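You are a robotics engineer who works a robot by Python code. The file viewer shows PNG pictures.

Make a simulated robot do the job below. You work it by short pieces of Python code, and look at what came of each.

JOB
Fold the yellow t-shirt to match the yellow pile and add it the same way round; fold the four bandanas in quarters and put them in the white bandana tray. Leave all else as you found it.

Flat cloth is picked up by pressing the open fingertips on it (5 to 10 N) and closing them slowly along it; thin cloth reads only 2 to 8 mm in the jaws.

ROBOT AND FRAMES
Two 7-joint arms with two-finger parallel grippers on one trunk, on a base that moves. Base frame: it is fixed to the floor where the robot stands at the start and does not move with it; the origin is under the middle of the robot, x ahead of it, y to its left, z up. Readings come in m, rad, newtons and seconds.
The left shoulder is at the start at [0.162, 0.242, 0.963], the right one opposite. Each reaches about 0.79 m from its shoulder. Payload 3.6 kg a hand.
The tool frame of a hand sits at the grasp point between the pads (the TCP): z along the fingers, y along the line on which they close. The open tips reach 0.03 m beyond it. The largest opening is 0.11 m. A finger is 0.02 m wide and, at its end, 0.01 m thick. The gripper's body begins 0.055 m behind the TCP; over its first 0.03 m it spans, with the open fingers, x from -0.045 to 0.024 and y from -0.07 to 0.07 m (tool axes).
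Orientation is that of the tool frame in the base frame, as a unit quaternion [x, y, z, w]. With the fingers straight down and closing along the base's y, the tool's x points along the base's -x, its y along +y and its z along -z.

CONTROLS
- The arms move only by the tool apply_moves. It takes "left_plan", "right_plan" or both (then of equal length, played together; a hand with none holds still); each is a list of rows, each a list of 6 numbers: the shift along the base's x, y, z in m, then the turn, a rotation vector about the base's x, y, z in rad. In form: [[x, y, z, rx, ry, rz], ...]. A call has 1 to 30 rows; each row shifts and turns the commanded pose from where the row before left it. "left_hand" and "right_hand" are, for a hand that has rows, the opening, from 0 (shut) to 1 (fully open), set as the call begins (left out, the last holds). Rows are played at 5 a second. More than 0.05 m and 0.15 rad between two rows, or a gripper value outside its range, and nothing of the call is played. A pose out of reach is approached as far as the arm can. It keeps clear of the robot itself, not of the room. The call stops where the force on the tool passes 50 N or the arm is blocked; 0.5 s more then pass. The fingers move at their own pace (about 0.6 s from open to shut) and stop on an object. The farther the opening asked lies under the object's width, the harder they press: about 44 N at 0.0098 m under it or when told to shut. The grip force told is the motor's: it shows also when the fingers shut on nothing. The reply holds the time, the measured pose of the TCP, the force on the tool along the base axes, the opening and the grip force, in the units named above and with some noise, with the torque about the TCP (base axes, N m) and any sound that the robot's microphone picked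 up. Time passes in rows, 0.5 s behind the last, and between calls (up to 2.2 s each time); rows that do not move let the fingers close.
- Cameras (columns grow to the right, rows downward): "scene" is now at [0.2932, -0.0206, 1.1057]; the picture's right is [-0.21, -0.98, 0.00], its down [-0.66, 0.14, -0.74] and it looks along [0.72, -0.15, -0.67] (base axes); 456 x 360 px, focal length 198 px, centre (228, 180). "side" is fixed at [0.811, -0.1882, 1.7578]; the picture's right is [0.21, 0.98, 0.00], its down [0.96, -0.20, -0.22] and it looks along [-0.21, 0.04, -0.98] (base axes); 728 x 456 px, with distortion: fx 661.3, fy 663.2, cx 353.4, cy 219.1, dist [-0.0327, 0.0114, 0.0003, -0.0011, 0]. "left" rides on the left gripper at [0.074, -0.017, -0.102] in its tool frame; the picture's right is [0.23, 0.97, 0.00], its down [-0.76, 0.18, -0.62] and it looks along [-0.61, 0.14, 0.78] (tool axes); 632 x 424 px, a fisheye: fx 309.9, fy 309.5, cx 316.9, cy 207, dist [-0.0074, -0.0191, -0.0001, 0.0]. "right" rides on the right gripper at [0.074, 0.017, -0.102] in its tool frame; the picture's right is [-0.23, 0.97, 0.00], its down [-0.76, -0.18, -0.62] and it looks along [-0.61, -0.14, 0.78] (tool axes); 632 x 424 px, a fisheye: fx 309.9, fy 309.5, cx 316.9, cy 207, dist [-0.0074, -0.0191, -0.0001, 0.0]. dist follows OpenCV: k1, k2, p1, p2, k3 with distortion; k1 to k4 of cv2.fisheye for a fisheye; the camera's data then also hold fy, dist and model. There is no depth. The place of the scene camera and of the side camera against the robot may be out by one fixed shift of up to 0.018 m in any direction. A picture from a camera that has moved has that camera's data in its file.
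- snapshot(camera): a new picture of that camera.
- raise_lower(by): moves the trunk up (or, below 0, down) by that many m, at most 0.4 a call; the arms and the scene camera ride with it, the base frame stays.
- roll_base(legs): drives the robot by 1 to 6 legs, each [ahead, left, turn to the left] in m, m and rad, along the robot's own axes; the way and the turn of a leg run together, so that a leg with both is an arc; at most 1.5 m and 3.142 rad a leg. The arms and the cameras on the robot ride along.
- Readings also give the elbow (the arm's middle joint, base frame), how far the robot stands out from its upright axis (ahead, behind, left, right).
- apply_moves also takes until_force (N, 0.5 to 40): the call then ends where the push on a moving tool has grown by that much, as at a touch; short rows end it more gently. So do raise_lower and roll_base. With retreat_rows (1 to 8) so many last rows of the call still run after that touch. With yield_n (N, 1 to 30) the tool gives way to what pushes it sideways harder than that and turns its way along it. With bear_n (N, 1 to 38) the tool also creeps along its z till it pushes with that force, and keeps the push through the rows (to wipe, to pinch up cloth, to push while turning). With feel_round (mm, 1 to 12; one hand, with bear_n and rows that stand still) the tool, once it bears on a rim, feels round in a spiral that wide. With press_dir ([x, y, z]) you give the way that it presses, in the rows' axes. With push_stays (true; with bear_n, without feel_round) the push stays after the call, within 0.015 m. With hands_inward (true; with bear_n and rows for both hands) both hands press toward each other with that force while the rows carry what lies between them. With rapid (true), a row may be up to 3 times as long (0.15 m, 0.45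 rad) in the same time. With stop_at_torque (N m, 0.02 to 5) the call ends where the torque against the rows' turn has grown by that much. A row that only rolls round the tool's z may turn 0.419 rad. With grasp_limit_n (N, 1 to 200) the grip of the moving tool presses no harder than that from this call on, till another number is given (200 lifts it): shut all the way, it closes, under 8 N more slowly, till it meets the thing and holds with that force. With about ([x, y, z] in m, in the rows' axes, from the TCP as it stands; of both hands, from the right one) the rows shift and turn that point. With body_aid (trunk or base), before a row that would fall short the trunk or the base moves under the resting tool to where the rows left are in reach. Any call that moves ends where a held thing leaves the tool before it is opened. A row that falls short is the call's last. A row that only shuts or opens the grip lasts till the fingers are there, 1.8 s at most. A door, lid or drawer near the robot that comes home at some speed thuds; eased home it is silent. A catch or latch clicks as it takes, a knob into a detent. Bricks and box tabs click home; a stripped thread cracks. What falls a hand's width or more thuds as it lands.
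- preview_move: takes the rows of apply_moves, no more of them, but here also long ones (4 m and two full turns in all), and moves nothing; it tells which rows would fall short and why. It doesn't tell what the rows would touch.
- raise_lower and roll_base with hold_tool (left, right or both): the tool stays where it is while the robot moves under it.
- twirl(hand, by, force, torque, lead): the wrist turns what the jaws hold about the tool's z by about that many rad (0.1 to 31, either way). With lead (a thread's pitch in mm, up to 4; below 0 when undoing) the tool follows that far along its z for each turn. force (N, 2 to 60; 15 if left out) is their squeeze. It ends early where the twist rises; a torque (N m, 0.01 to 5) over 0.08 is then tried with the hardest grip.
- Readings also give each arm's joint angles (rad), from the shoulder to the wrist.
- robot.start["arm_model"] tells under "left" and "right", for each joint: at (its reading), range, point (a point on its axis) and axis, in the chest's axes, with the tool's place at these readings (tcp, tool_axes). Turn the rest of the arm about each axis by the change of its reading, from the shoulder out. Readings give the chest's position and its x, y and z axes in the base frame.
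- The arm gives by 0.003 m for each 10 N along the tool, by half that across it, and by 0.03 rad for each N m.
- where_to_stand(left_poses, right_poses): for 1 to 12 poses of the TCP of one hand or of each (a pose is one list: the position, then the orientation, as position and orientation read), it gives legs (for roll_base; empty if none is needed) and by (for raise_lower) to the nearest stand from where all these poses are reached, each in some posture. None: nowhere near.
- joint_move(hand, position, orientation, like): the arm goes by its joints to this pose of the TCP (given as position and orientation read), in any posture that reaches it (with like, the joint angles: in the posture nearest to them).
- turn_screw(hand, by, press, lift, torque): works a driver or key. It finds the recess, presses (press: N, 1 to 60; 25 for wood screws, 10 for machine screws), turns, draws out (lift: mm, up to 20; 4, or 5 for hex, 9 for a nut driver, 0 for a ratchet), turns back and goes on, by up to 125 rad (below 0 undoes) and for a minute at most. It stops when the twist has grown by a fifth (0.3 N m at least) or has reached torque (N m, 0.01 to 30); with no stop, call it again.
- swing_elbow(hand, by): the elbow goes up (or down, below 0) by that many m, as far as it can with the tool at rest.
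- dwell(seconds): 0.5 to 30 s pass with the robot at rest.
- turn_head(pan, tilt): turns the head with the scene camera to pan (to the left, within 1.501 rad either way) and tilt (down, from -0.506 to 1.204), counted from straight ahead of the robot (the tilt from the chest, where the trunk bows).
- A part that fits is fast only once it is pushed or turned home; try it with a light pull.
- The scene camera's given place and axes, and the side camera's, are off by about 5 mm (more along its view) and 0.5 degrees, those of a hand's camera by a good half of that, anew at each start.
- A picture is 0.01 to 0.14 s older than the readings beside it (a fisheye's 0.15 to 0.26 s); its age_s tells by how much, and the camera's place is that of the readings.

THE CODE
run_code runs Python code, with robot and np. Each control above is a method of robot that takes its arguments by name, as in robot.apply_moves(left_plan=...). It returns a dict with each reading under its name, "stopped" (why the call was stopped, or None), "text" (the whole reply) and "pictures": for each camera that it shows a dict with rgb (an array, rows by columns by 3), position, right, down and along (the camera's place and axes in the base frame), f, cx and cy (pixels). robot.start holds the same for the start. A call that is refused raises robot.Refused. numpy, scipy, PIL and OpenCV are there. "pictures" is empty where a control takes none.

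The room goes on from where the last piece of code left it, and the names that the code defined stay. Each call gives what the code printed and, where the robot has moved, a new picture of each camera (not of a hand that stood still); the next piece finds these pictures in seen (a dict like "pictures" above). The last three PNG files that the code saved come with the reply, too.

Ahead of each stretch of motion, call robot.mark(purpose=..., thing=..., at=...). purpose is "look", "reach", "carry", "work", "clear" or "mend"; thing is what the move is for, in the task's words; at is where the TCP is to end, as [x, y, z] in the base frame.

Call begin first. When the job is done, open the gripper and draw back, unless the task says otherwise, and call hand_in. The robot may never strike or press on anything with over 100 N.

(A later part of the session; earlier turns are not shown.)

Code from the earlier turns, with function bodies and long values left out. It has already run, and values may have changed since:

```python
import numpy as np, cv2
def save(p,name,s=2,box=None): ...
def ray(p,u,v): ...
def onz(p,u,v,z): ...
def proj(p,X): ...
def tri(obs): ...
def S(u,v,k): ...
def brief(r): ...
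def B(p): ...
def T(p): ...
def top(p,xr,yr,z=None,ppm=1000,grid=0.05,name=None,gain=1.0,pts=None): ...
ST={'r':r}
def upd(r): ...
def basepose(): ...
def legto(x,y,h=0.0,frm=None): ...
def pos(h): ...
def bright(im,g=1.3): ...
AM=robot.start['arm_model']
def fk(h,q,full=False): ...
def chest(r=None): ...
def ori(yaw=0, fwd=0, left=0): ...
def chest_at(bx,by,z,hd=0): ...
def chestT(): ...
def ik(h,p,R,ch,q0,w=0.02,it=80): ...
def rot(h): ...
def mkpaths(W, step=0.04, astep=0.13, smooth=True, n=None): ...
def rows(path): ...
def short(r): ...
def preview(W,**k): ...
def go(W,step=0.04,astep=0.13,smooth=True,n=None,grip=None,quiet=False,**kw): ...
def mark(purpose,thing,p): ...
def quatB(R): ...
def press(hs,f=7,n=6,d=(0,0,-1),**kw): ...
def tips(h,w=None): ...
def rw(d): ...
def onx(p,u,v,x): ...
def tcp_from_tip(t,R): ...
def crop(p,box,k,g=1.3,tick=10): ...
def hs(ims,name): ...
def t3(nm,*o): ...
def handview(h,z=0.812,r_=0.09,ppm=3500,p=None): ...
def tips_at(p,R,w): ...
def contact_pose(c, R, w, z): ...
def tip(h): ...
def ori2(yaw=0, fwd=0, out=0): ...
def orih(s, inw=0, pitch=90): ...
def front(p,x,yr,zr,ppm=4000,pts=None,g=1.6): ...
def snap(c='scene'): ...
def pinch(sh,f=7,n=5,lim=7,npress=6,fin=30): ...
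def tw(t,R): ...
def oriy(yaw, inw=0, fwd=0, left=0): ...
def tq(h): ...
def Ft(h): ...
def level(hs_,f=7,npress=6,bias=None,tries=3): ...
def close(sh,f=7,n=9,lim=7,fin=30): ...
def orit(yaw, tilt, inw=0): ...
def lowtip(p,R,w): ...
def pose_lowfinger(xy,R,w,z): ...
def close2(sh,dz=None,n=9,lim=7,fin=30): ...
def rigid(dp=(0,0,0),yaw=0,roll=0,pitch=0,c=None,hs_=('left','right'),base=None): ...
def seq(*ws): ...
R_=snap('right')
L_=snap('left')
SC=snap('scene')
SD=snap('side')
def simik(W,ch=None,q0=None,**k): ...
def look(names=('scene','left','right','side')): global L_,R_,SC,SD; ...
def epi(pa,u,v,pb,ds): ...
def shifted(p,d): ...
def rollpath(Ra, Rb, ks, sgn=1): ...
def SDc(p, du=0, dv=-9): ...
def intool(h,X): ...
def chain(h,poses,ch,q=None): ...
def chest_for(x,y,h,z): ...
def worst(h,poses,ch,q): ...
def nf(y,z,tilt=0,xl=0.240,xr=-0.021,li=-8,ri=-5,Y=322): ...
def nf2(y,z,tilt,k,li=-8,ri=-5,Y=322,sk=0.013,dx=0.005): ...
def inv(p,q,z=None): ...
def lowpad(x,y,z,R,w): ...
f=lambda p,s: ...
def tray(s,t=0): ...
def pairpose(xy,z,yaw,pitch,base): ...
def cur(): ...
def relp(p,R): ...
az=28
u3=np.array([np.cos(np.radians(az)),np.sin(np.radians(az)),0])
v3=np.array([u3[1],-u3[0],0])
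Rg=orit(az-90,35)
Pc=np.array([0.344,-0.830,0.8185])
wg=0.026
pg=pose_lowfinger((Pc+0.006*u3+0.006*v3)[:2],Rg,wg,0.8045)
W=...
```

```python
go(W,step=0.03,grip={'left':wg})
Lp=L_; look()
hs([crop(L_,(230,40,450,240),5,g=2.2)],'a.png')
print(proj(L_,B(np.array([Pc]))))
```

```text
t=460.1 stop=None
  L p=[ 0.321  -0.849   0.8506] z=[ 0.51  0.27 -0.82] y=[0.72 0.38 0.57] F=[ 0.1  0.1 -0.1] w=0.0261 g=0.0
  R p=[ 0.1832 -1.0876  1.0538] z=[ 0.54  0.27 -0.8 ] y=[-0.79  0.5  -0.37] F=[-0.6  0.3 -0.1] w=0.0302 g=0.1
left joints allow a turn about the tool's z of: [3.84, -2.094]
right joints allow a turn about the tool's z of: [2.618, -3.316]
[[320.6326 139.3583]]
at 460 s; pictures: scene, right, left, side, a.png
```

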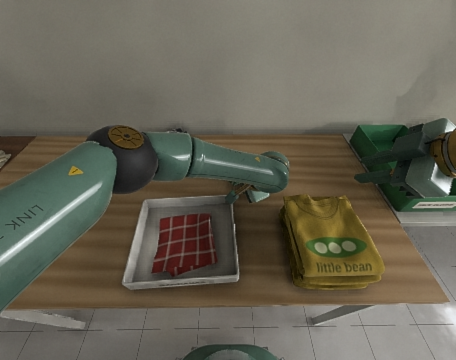

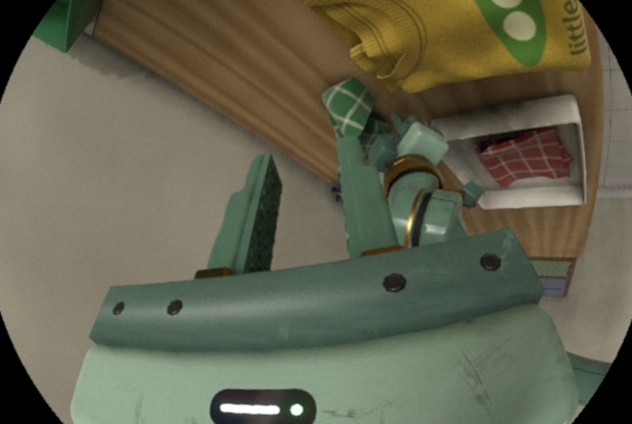

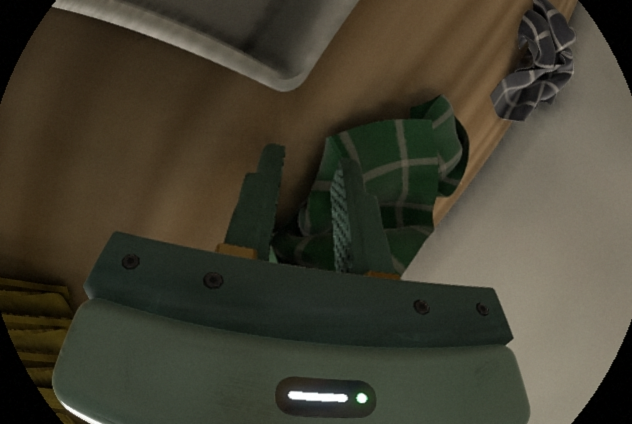

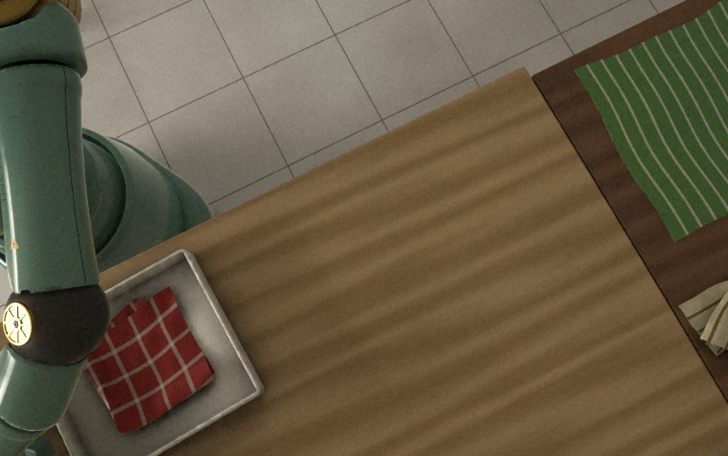

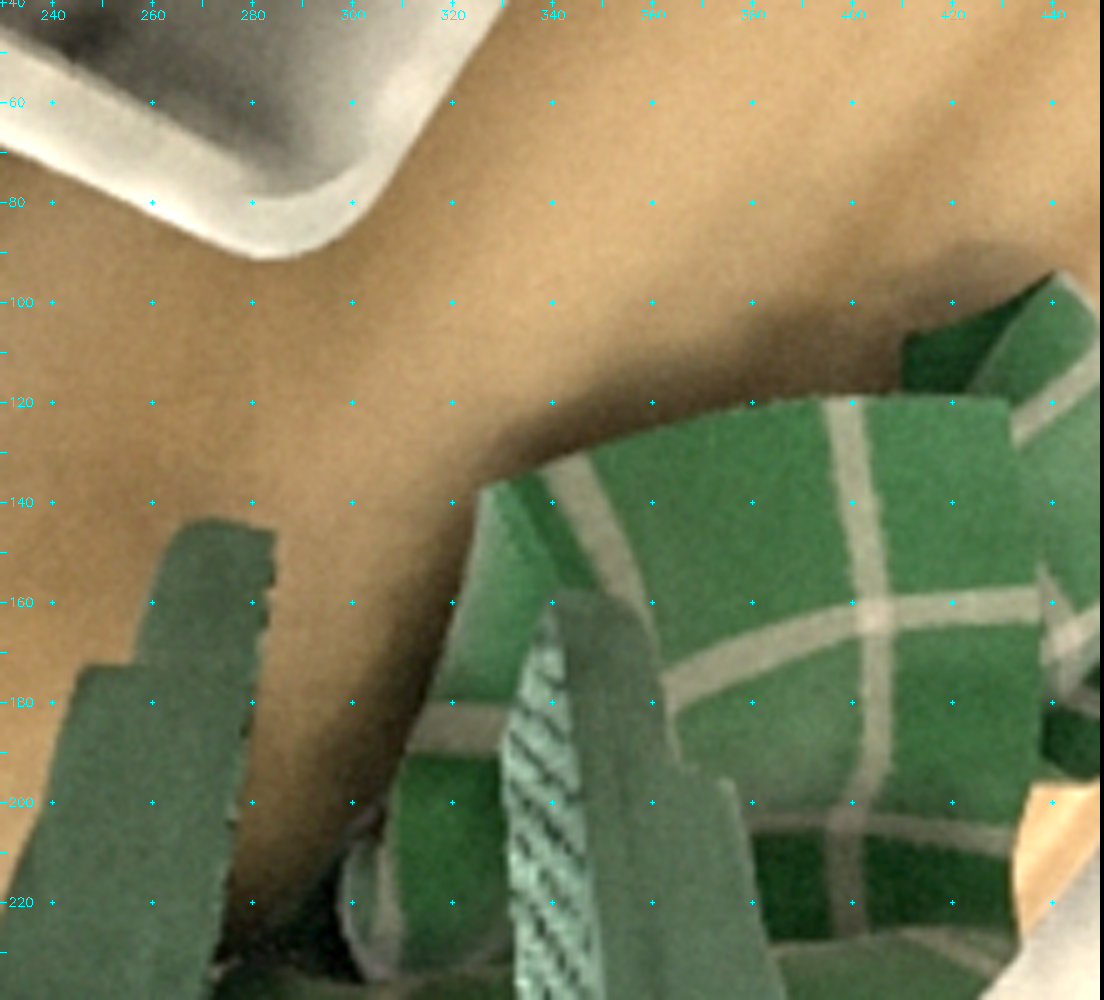

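```python
pg2=pg+0.003*u3
go({'left':[(pg2-0.014*u3+[0,0,0.001],Rg),(pg2,Rg)]},step=0.011,quiet=True)
L1=snap('left')
r=upd(robot.apply_moves(left_plan=[rw(0.0007*u3+[0,0,0.0005])]*3+[[0]*6],left_hand=0,grasp_limit_n=30)); short(r)
L_=snap('left')
hs([crop(L1,(240,80,400,240),5,g=2.4),crop(L_,(240,80,400,240),5,g=2.4)],'a.png')
```

```text
t=464.0 stop=None
  L p=[ 0.3512 -0.8332  0.8436] z=[ 0.5   0.27 -0.82] y=[0.73 0.38 0.57] F=[ 0.3 -0.1 -0.1] w=0.002 g=28.8
  R p=[ 0.1834 -1.0883  1.0545] z=[ 0.54  0.27 -0.8 ] y=[-0.79  0.5  -0.37] F=[-0.7  0.3  0. ] w=0.0302 g=0.1
left joints allow a turn about the tool's z of: [3.665, -2.269]
at 464 s; pictures: scene, left, side, a.png
```

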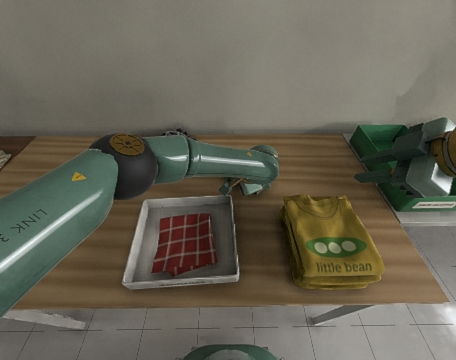

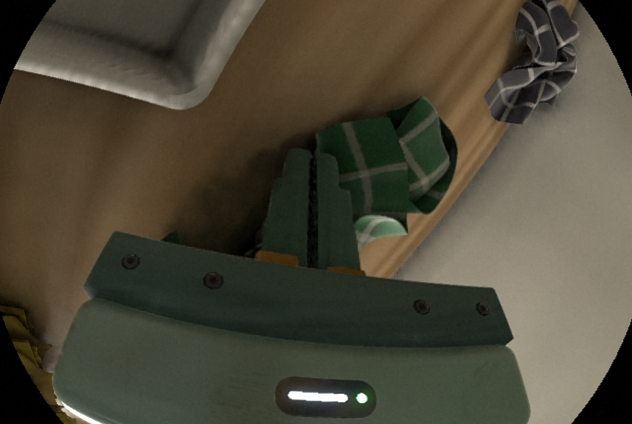

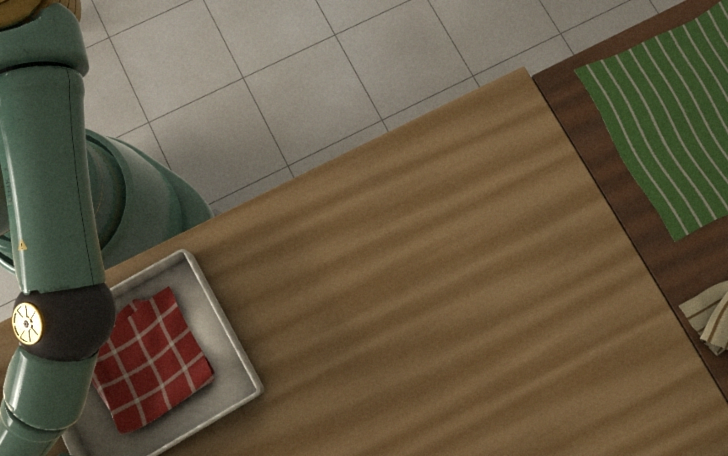

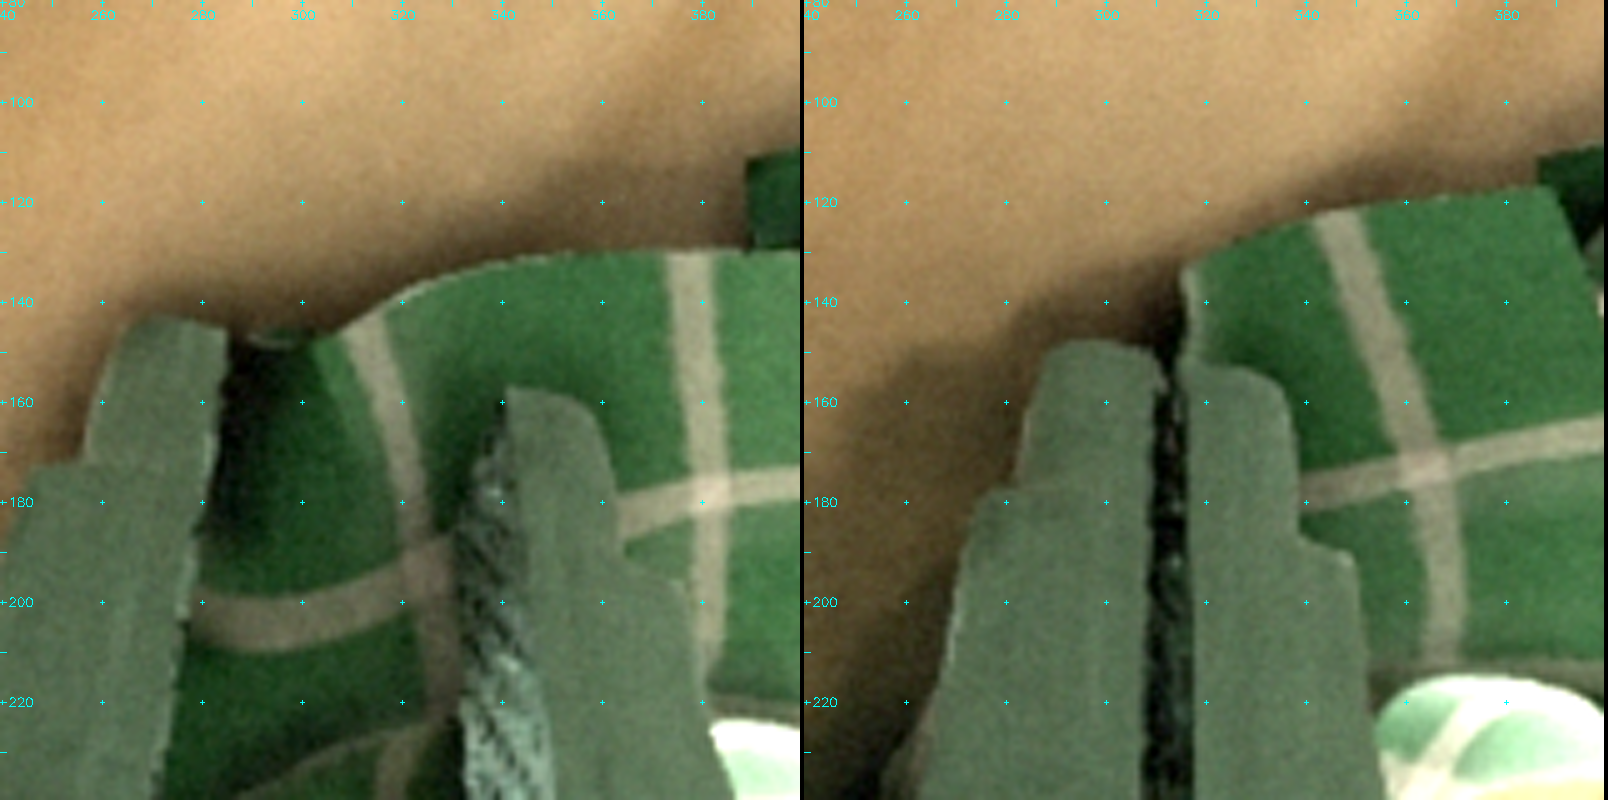

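```python
mark('carry','green bandana to the table edge',(0.3,-0.33,1.31))
W={'left':[tw((0.368,-0.825,0.90),orit(-70,30)),tw((0.37,-0.81,1.04),oriy(-105,-15,20)),tw((0.365,-0.79,1.19),oriy(-150,-45,8)),tw((0.35,-0.78,1.30),oriy(-180,-72))],
   'right':[tw((0.20,-1.07,1.04),oriy(52,30,20)),tw((0.20,-1.04,1.05),oriy(38,52,12)),tw((0.20,-1.0,1.055),oriy(25,72,5)),tw((0.20,-0.94,1.055),oriy(15,88))]}
simik(W); preview(W)
```

```text
left worst 0.0001 min [ 1.56 -0.19 -2.07  0.94  1.4  -2.08 -1.09] max [ 2.23  0.35 -1.56  1.8   2.   -1.45  0.74] low elbow [ 0.12 -0.66  1.12]
right worst 0.0449 min [ 0.35  0.65 -0.97  2.4  -0.27 -1.39  0.31] max [ 1.22  1.53 -0.76  2.49  1.66 -0.62  1.41] low elbow [-0.11 -1.23  0.93]
rows 19 right hand would fall short: row 7, 8, 9, 10, 11, 12, 13, 14, 15, 16, 17, 18, 19 (row 7: joint 4 at its end (1 is at the shoulder); short by 0.006 m and 0.07 rad; the last pose is in reach with the trunk moved by 0.05 m; with body_aid the robot looks for a place from which the rows are in reach)
at 464 s; pictures: scene, side
```

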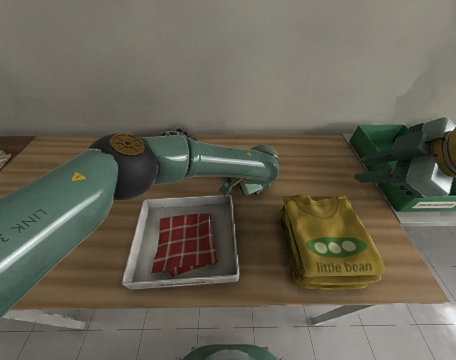

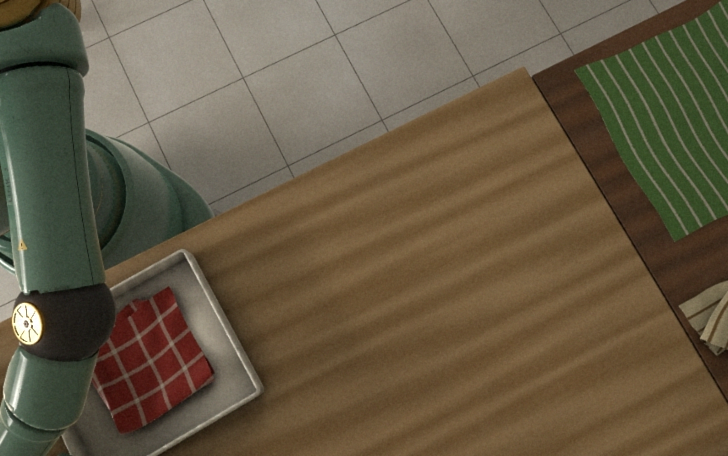

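```python
W['right']=[tw((0.22,-1.07,1.04),oriy(56,28,22)),tw((0.25,-1.04,1.05),oriy(50,48,14)),tw((0.27,-1.0,1.055),oriy(46,68,6)),tw((0.27,-0.95,1.055),oriy(42,85))]
simik(W); go(W,step=0.035,grip={'right':0.025})
look()
hs([crop(SC,(160,20,290,220),5,g=1.8),crop(R_,(150,0,450,280),3,g=2.0)],'a.png')
```

```text
left worst 0.0001 min [ 1.56 -0.19 -2.07  0.94  1.4  -2.08 -1.09] max [ 2.23  0.35 -1.56  1.8   2.   -1.45  0.74] low elbow [ 0.12 -0.66  1.12]
right worst 0.0003 min [ 0.55  0.97 -0.95  2.22  0.64 -1.39  0.14] max [ 1.22  1.39 -0.62  2.4   1.66 -0.4   0.62] low elbow [-0.08 -1.31  1.02]
t=468.4 stop=None
  L p=[ 0.3215 -0.7803  1.3098] z=[ 0.95  0.   -0.31] y=[ 0. -1.  0.] F=[ 0.   0.5 -0.5] w=0.002 g=28.7
  R p=[ 0.2474 -0.9703  1.057 ] z=[ 0.74  0.67 -0.08] y=[-0.67  0.75  0.01] F=[-0.9 -0.2 -0.2] w=0.0252 g=0.1
left joints allow a turn about the tool's z of: [1.92, -4.189]
right joints allow a turn about the tool's z of: [3.142, -5.585]
at 471 s; pictures: scene, right, left, side, a.png
```

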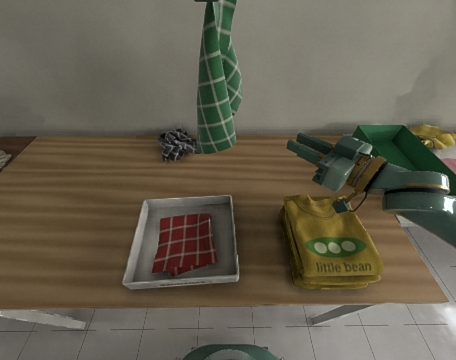

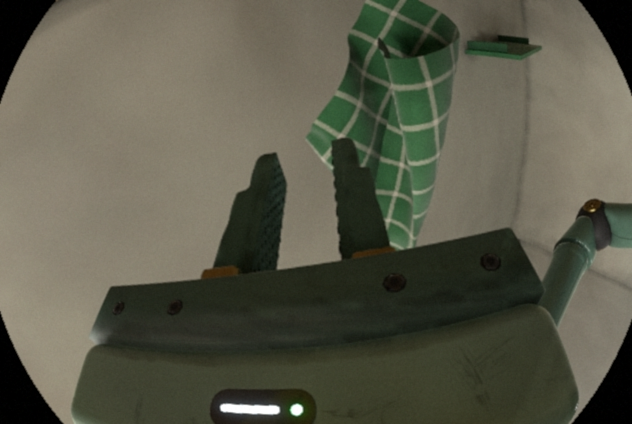

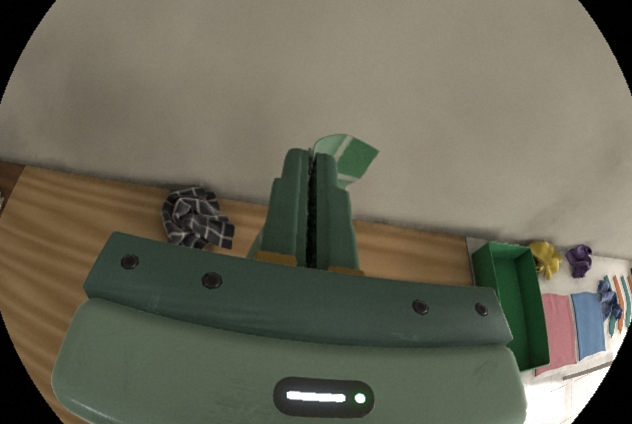

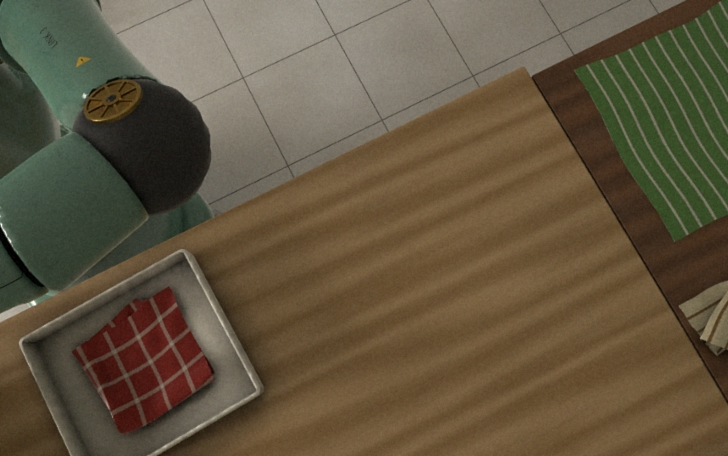

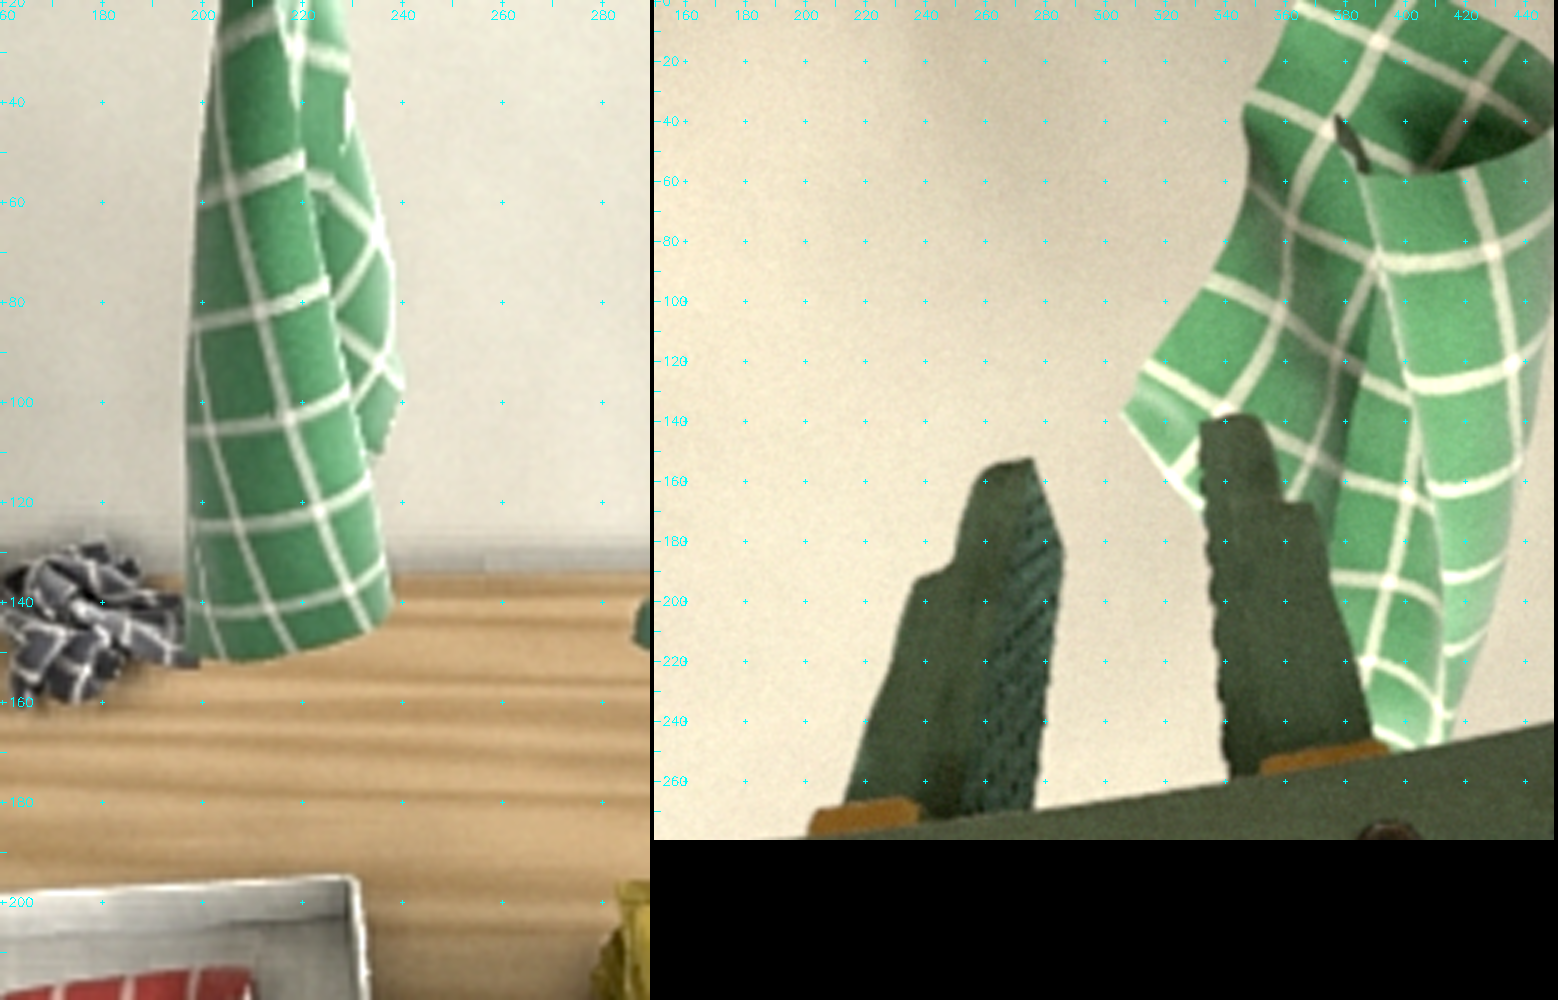

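```python
print(tip('left'))
t3('low corner',(R_,378,39),(SC,237.5,143))
t3('low corner b',(R_,387,57),(SC,237.5,143))
t3('edge s1',(R_,392,84),(SC,236.5,133)); t3('edge s2',(R_,401,127),(SC,233.5,116)); t3('edge s3',(R_,407,162),(SC,229.5,98))
t3('far corner',(R_,305,137),(SC,240,96))
t3('near hand corner',(L_,378,150),(SC,236,3))
hs([crop(SC,(180,0,260,165),6,g=1.8),crop(L_,(280,110,400,210),8,g=1.6)],'a.png')
hs([crop(R_,(290,0,480,270),4,g=2.0)],'c.png')
```

```text
[ 0.35   -0.7802  1.3005]
low corner [ 0.314  -0.8335  1.0143] [0.004, 0.004]
low corner b [ 0.3042 -0.8346  1.0263] [0.0002, 0.0002]
edge s1 [ 0.3082 -0.8307  1.0507] [0.0016, 0.0016]
edge s2 [ 0.3115 -0.8228  1.0923] [0.0017, 0.0017]
edge s3 [ 0.3151 -0.8143  1.1314] [0.001, 0.001]
far corner [ 0.4093 -0.8488  1.0969] [0.0083, 0.0083]
near hand corner [ 0.4037 -0.8311  1.268 ] [0.0044, 0.0044]
at 471 s; pictures: a.png, c.png
```

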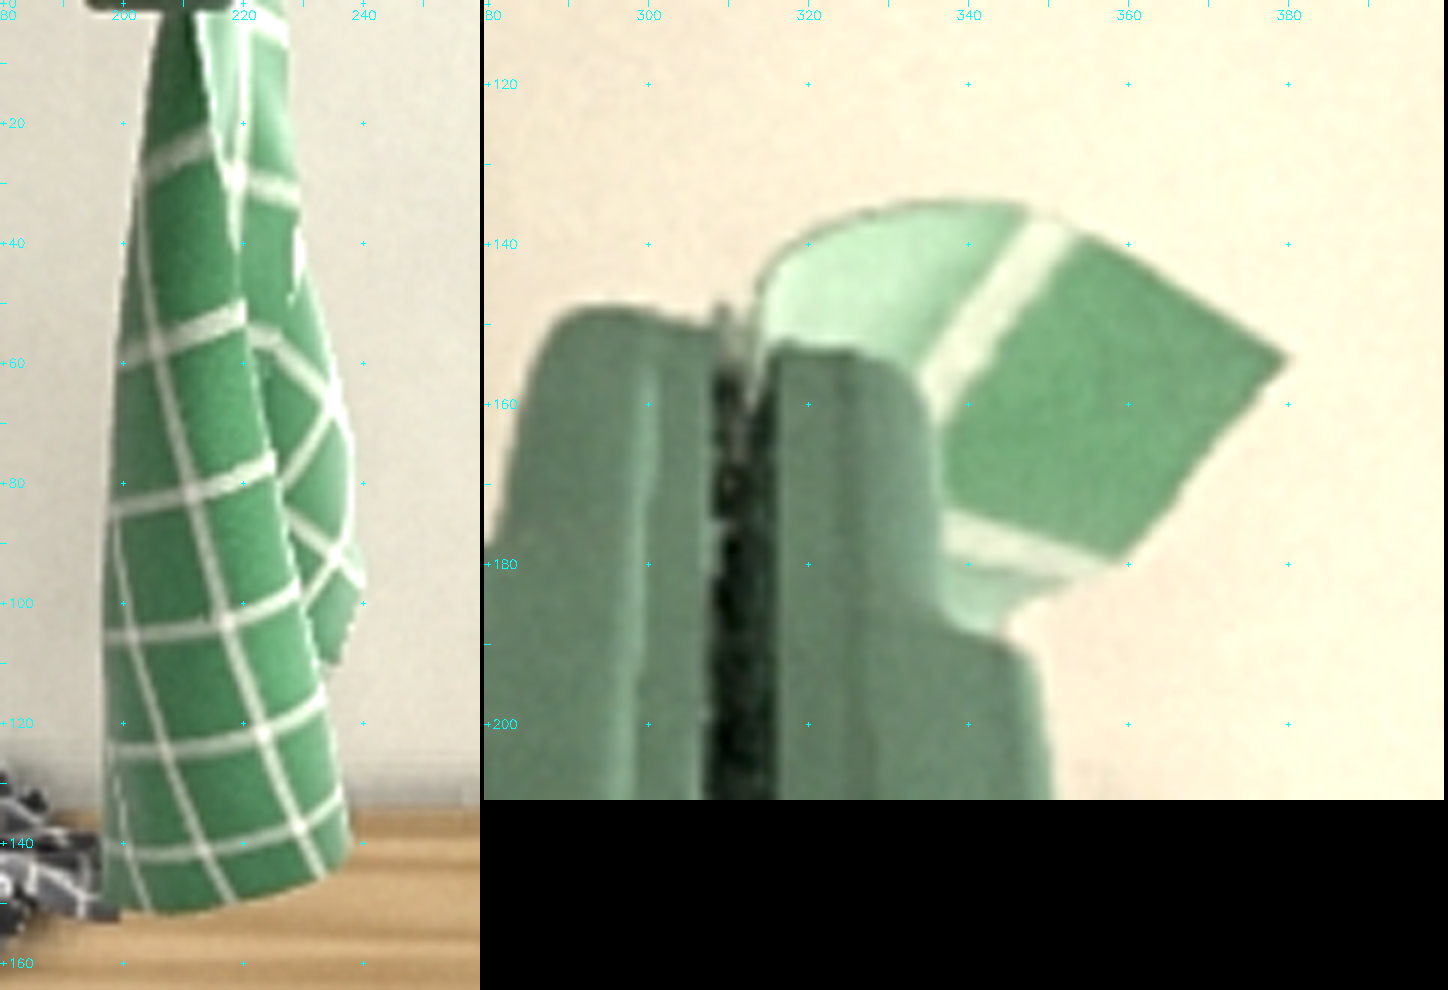

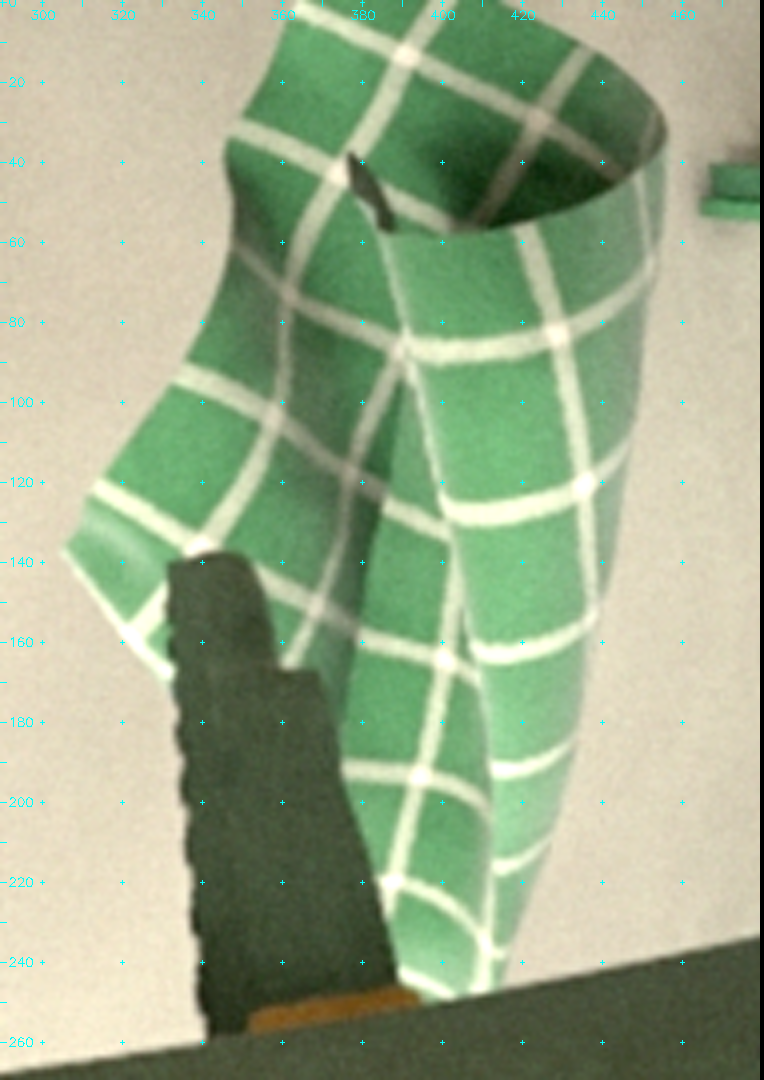

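```python
look()
hs([crop(SC,(100,0,400,300),3,1.3,20)],'a.png')
hs([bright(L_['rgb']),bright(R_['rgb'])],'b.png')
hs([bright(SD['rgb'])],'c.png')
```

```text
at 472 s; pictures: a.png, b.png, c.png
```

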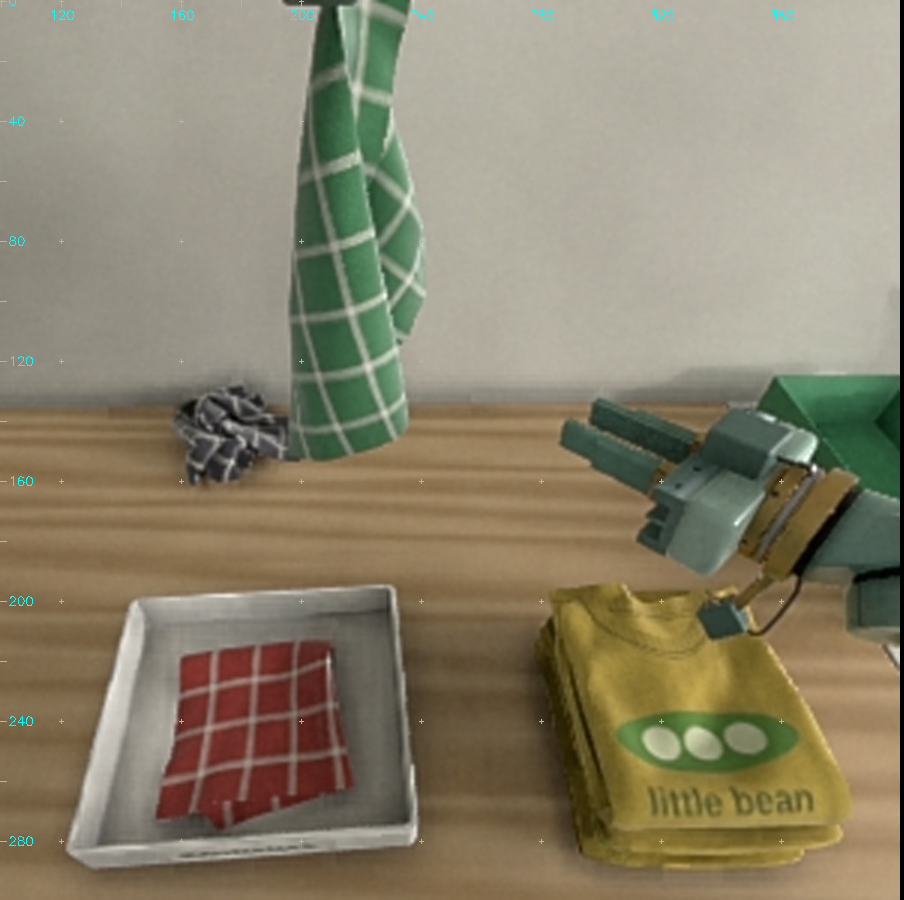

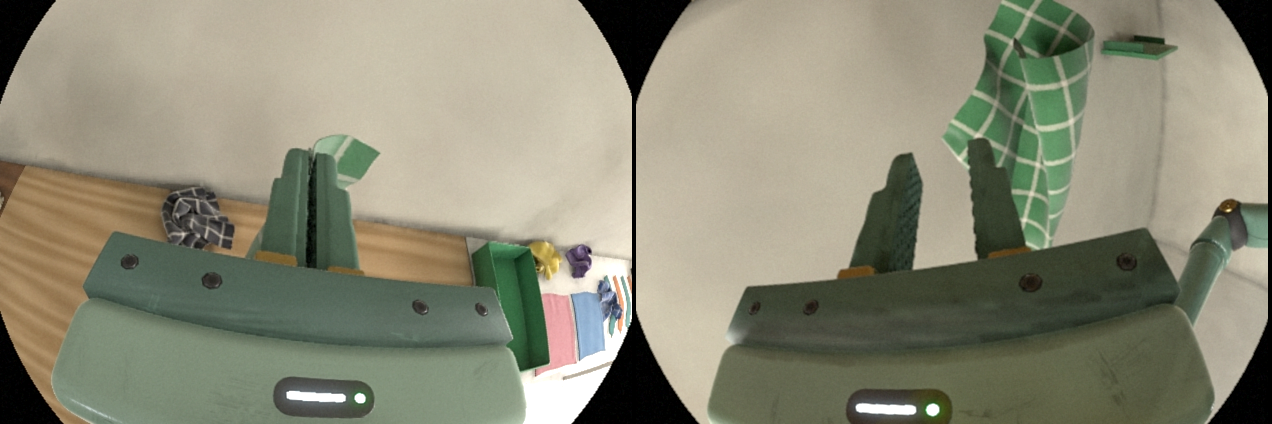

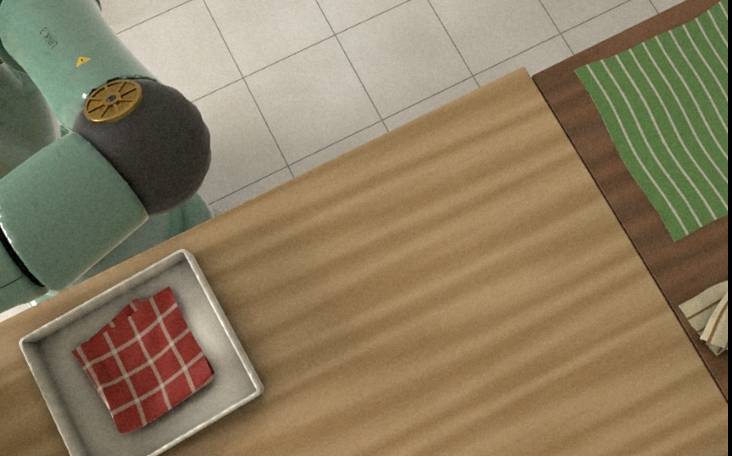

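```python
hs([crop(R_,(280,0,490,260),4,1.4,10)],'a.png')
hs([crop(L_,(260,110,420,270),5,1.3,10)],'b.png')
hs([crop(SC,(180,0,260,160),6,1.4,10)],'c.png')
short(ST['r']); print(ST['r']['left_joint angles'],ST['r']['right_joint angles'])
print(np.array(AM['left']['range']).round(2).T, np.array(AM['right']['range']).round(2).T)
```

```text
t=468.4 stop=None
  L p=[ 0.3215 -0.7803  1.3098] z=[ 0.95  0.   -0.31] y=[ 0. -1.  0.] F=[ 0.   0.5 -0.5] w=0.002 g=28.7
  R p=[ 0.2474 -0.9703  1.057 ] z=[ 0.74  0.67 -0.08] y=[-0.67  0.75  0.01] F=[-0.9 -0.2 -0.2] w=0.0252 g=0.1
left joints allow a turn about the tool's z of: [1.92, -4.189]
right joints allow a turn about the tool's z of: [3.142, -5.585]
[2.224, 0.351, -1.553, 1.803, 1.403, -1.829, -1.087] [0.529, 0.955, -0.597, 2.26, 0.651, -0.443, 0.602]
[[-1.15 -0.4  -2.57  0.03 -2.86 -2.86 -3.  ]
 [ 2.97  2.57  2.57  2.51  2.86  2.86  3.  ]] [[-1.15 -0.4  -2.57  0.03 -2.86 -2.86 -3.  ]
 [ 2.97  2.57  2.57  2.51  2.86  2.86  3.  ]]
at 472 s; pictures: a.png, b.png, c.png
```

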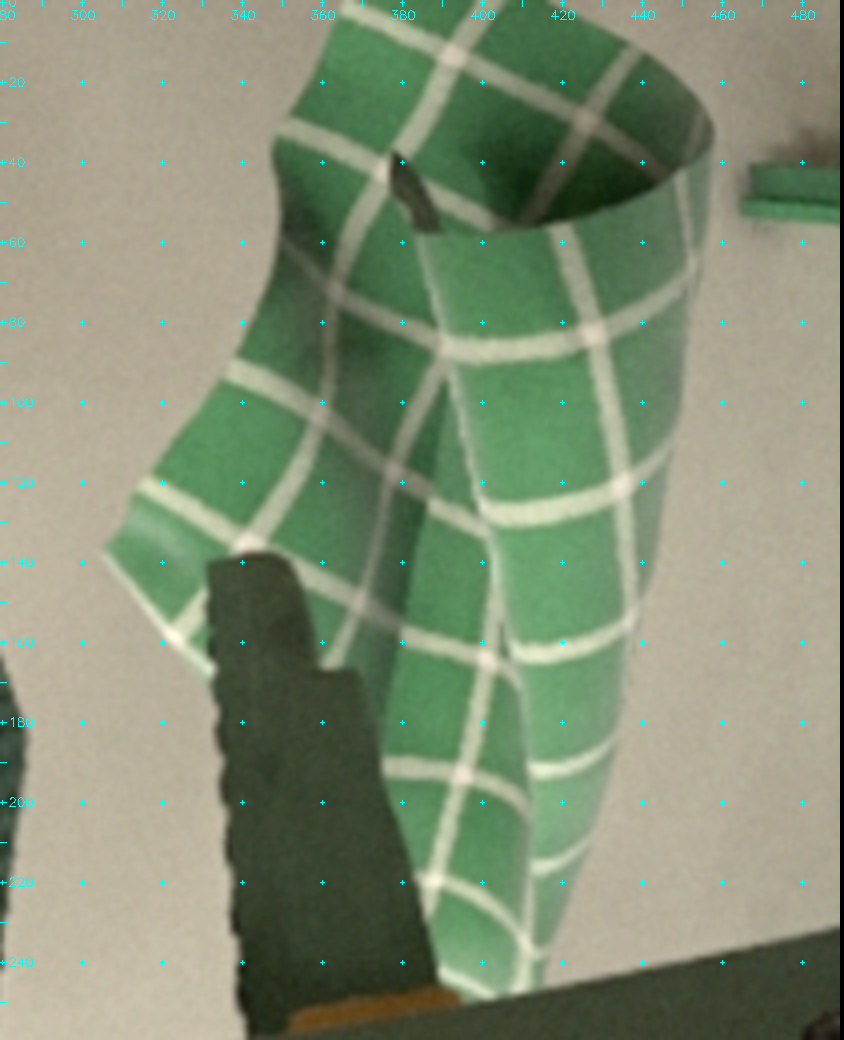

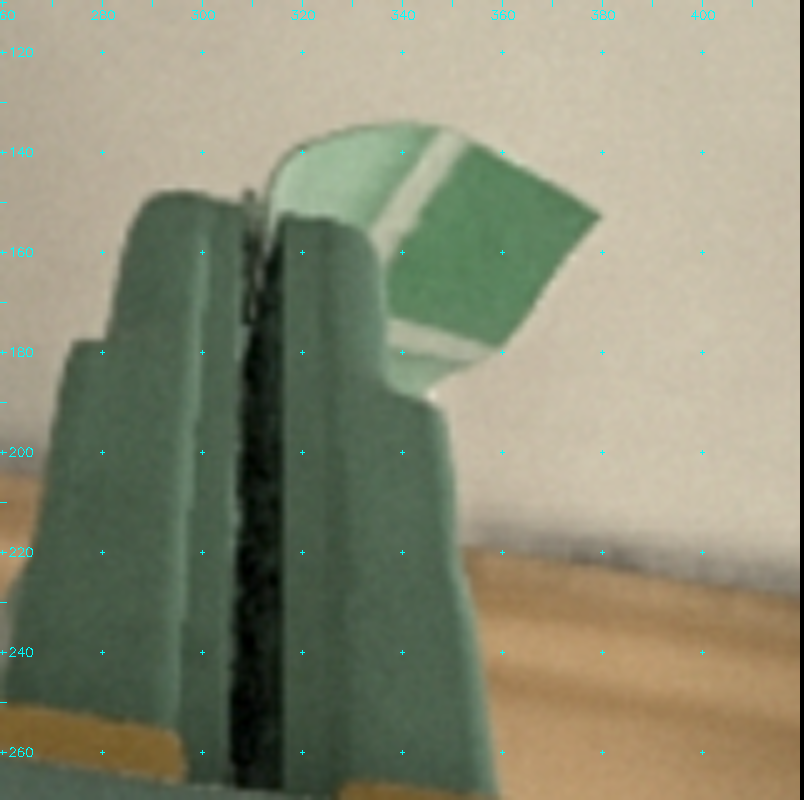

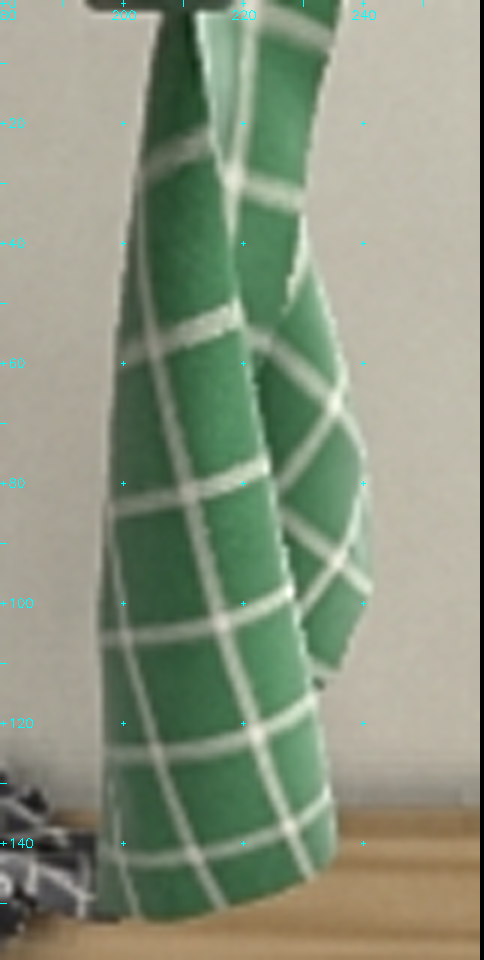

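```python
a=[(214.5,22),(219.5,51),(224,76),(228,97),(232,115),(234.5,131),(235,141)]
b=[(412,238),(413,216),(412,192),(407,162),(401,128),(391,86),(384,58)]
P=[t3(str(i),(SC,*u),(R_,*v)) for i,(u,v) in enumerate(zip(a,b))]
P=np.array(P); print(np.linalg.norm(np.diff(P,axis=0),axis=1), np.linalg.norm(P[0]-tip('left')))
a=[(204,56),(210,81),(216.5,103),(222,122),(227.5,137),(231,146)]
b=[(434,186),(437,152),(435,121),(428,83),(420,56)]
for u,v in zip(a[1:],b): t3('l2',(SC,*u),(R_,*v))
print(epi(L_,380,153,SC,np.arange(0.15,0.26,0.01)))
```

```text
0 [ 0.3331 -0.7905  1.2519] [0.0007, 0.0007]
1 [ 0.326  -0.7966  1.2117] [0.0006, 0.0006]
2 [ 0.3195 -0.804   1.1725] [0.0005, 0.0005]
3 [ 0.317  -0.8114  1.1328] [0.0006, 0.0006]
4 [ 0.3134 -0.8198  1.0941] [0.0011, 0.0011]
5 [ 0.3127 -0.8263  1.0535] [0.0012, 0.0012]
6 [ 0.3112 -0.829   1.0275] [0.0004, 0.0004]
[0.0412 0.0405 0.0404 0.0398 0.0411 0.0261] 0.052557122535222656
l2 [ 0.3047 -0.7799  1.1714] [0.002, 0.002]
l2 [ 0.2973 -0.7878  1.1292] [0.0019, 0.0019]
l2 [ 0.2902 -0.7984  1.0915] [0.0012, 0.0012]
l2 [ 0.2874 -0.8095  1.0543] [0.0021, 0.0021]
l2 [ 0.2862 -0.8178  1.0298] [0.0019, 0.0019]
[[  0.352  -0.815   1.317 230.    -38.   ]
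 [  0.358  -0.818   1.31  232.    -31.   ]
 [  0.365  -0.821   1.304 234.    -25.   ]
 [  0.372  -0.824   1.297 235.    -20.   ]
 [  0.379  -0.827   1.291 237.    -14.   ]
 [  0.386  -0.83    1.284 238.     -9.   ]
 [  0.393  -0.833   1.277 240.     -5.   ]
 [  0.4    -0.836   1.271 241.     -0.   ]
 [  0.407  -0.839   1.264 242.      4.   ]
 [  0.414  -0.842   1.258 244.      8.   ]
 [  0.421  -0.845   1.251 245.     12.   ]
 [  0.428  -0.848   1.245 246.     15.   ]]
at 472 s; pictures: none, as the robot has not moved
```

```python
mark('look','green bandana',pos('left'))
r=upd(robot.turn_head(pan=0.0,tilt=0.45))
SC0=SC; SC=snap('scene')
hs([crop(SC,(170,40,290,240),5,1.4,10)],'a.png')
```

```text
at 473 s; pictures: scene, side, a.png
```

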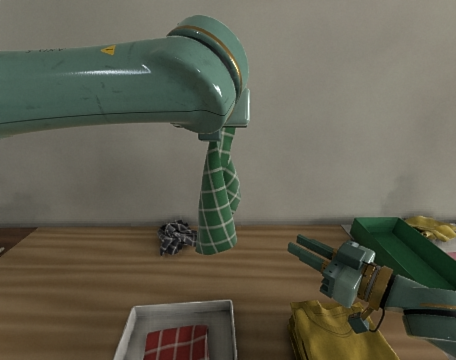

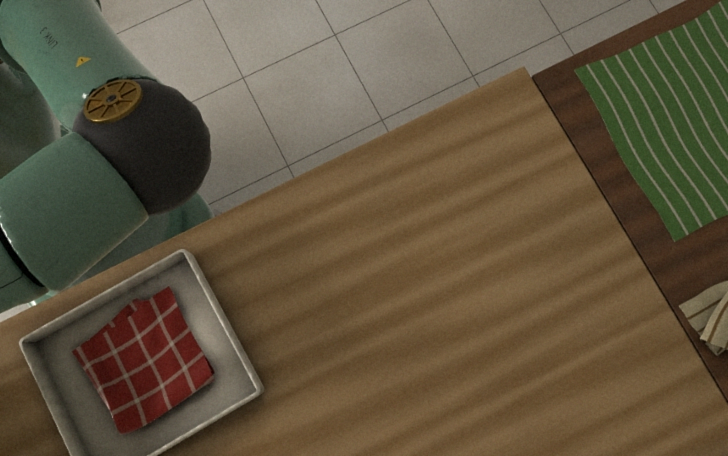

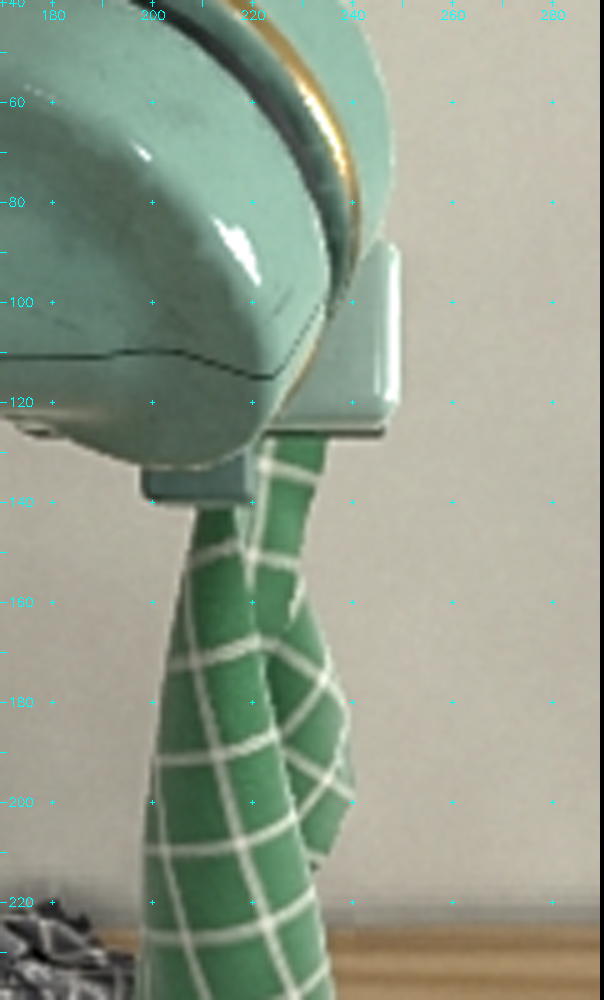

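```python
ch=chestT(); print(ch[0])
Bc=np.array([0.312,-0.828,1.040])
for Y in (120,135,145):
    d=np.array([np.cos(np.radians(Y)),np.sin(np.radians(Y)),0])
    print('yaw',Y)
    q=chain('right',[((0.33,-0.93,1.05),oriy((42+Y)/2,83)),(Bc-0.04*d,oriy(Y,80)),(Bc+0.02*d,oriy(Y,80))],ch)
q=chain('right',[((0.32,-0.93,1.12),oriy(125,45)),((0.30,-0.95,1.20),oriy(120,0)),((0.33,-0.90,1.27),oriy(150,-40)),((0.35,-0.86,1.30),oriy(180,-72))],ch,q)
q=chain('left',[((0.32,-0.74,1.26),oriy(-130,-35)),((0.25,-0.70,1.20),oriy(-75,0)),((0.27,-0.75,1.12),oriy(-40,40)),((0.29,-0.82,1.05),oriy(-20,80))],ch)
```

```text
[-0.1968 -0.8164  1.1891]
yaw 120
   right [ 0.33 -0.93  1.05] [ 1.89  0.74 -2.23  1.41  0.23  1.05  0.73] 0.0001 [ 0.06 -1.25  1.21]
   right [ 0.33 -0.86  1.04] [ 1.61  0.1  -2.05  0.28 -0.7   2.35  0.38] 0.0237 [ 0.13 -1.05  1.13]
   right [ 0.3  -0.81  1.04] [ 1.59 -0.   -2.03  0.25 -0.67  2.29  0.44] 0.0003 [ 0.13 -1.03  1.13]
yaw 135
   right [ 0.33 -0.93  1.05] [ 1.86  0.66 -2.23  1.23  0.08  1.3   0.72] 0.0 [ 0.08 -1.23  1.2 ]
   right [ 0.34 -0.86  1.04] [ 1.63  0.03 -2.17  0.24 -0.89  2.67  0.07] 0.0722 [ 0.13 -1.03  1.13]
   right [ 0.3  -0.81  1.04] [ 1.6  -0.04 -1.97  0.24 -1.02  2.6   0.17] 0.039 [ 0.12 -1.01  1.13]
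yaw 145
   right [ 0.33 -0.93  1.05] [ 1.83  0.6  -2.22  1.1  -0.01  1.47  0.69] 0.0001 [ 0.09 -1.22  1.2 ]
   right [ 0.34 -0.85  1.04] [ 1.63  0.02 -2.    0.28 -1.27  2.84 -0.11] 0.102 [ 0.13 -1.04  1.15]
   right [ 0.3  -0.82  1.04] [ 1.61 -0.05 -1.98  0.27 -1.27  2.84 -0.09] 0.0627 [ 0.13 -1.02  1.14]
   right [ 0.32 -0.93  1.12] [ 1.96  0.21 -1.97  0.49 -1.29  2.38  0.44] 0.0003 [ 0.12 -1.1   1.25]
   right [ 0.3  -0.95  1.2 ] [ 2.42  0.25 -2.07  1.08 -1.53  2.04  1.04] 0.0 [ 0.06 -1.11  1.37]
   right [ 0.33 -0.9   1.27] [ 2.63  0.06 -2.1   1.28 -1.84  1.78  0.96] 0.0 [ 0.02 -1.05  1.42]
   right [ 0.35 -0.86  1.3 ] [ 2.68  0.24 -2.09  1.8  -2.39  1.28  1.39] 0.0 [ 0.01 -1.11  1.43]
   left [ 0.32 -0.74  1.26] [ 2.42 -0.02 -1.86  1.02  2.59 -2.36 -0.53] 0.0001 [ 0.07 -0.61  1.38]
   left [ 0.25 -0.7   1.2 ] [ 2.24  0.42 -1.61  1.39  2.84 -2.29  0.55] 0.0038 [ 0.08 -0.48  1.33]
   left [ 0.27 -0.75  1.12] [ 1.88  0.73 -1.42  2.05  1.77 -1.41  1.1 ] 0.0002 [ 0.07 -0.39  1.23]
   left [ 0.29 -0.82  1.05] [ 1.35  0.49 -1.56  2.19  0.32 -1.63  1.96] 0.0 [ 0.1  -0.46  1.08]
at 473 s; pictures: none, as the robot has not moved
```

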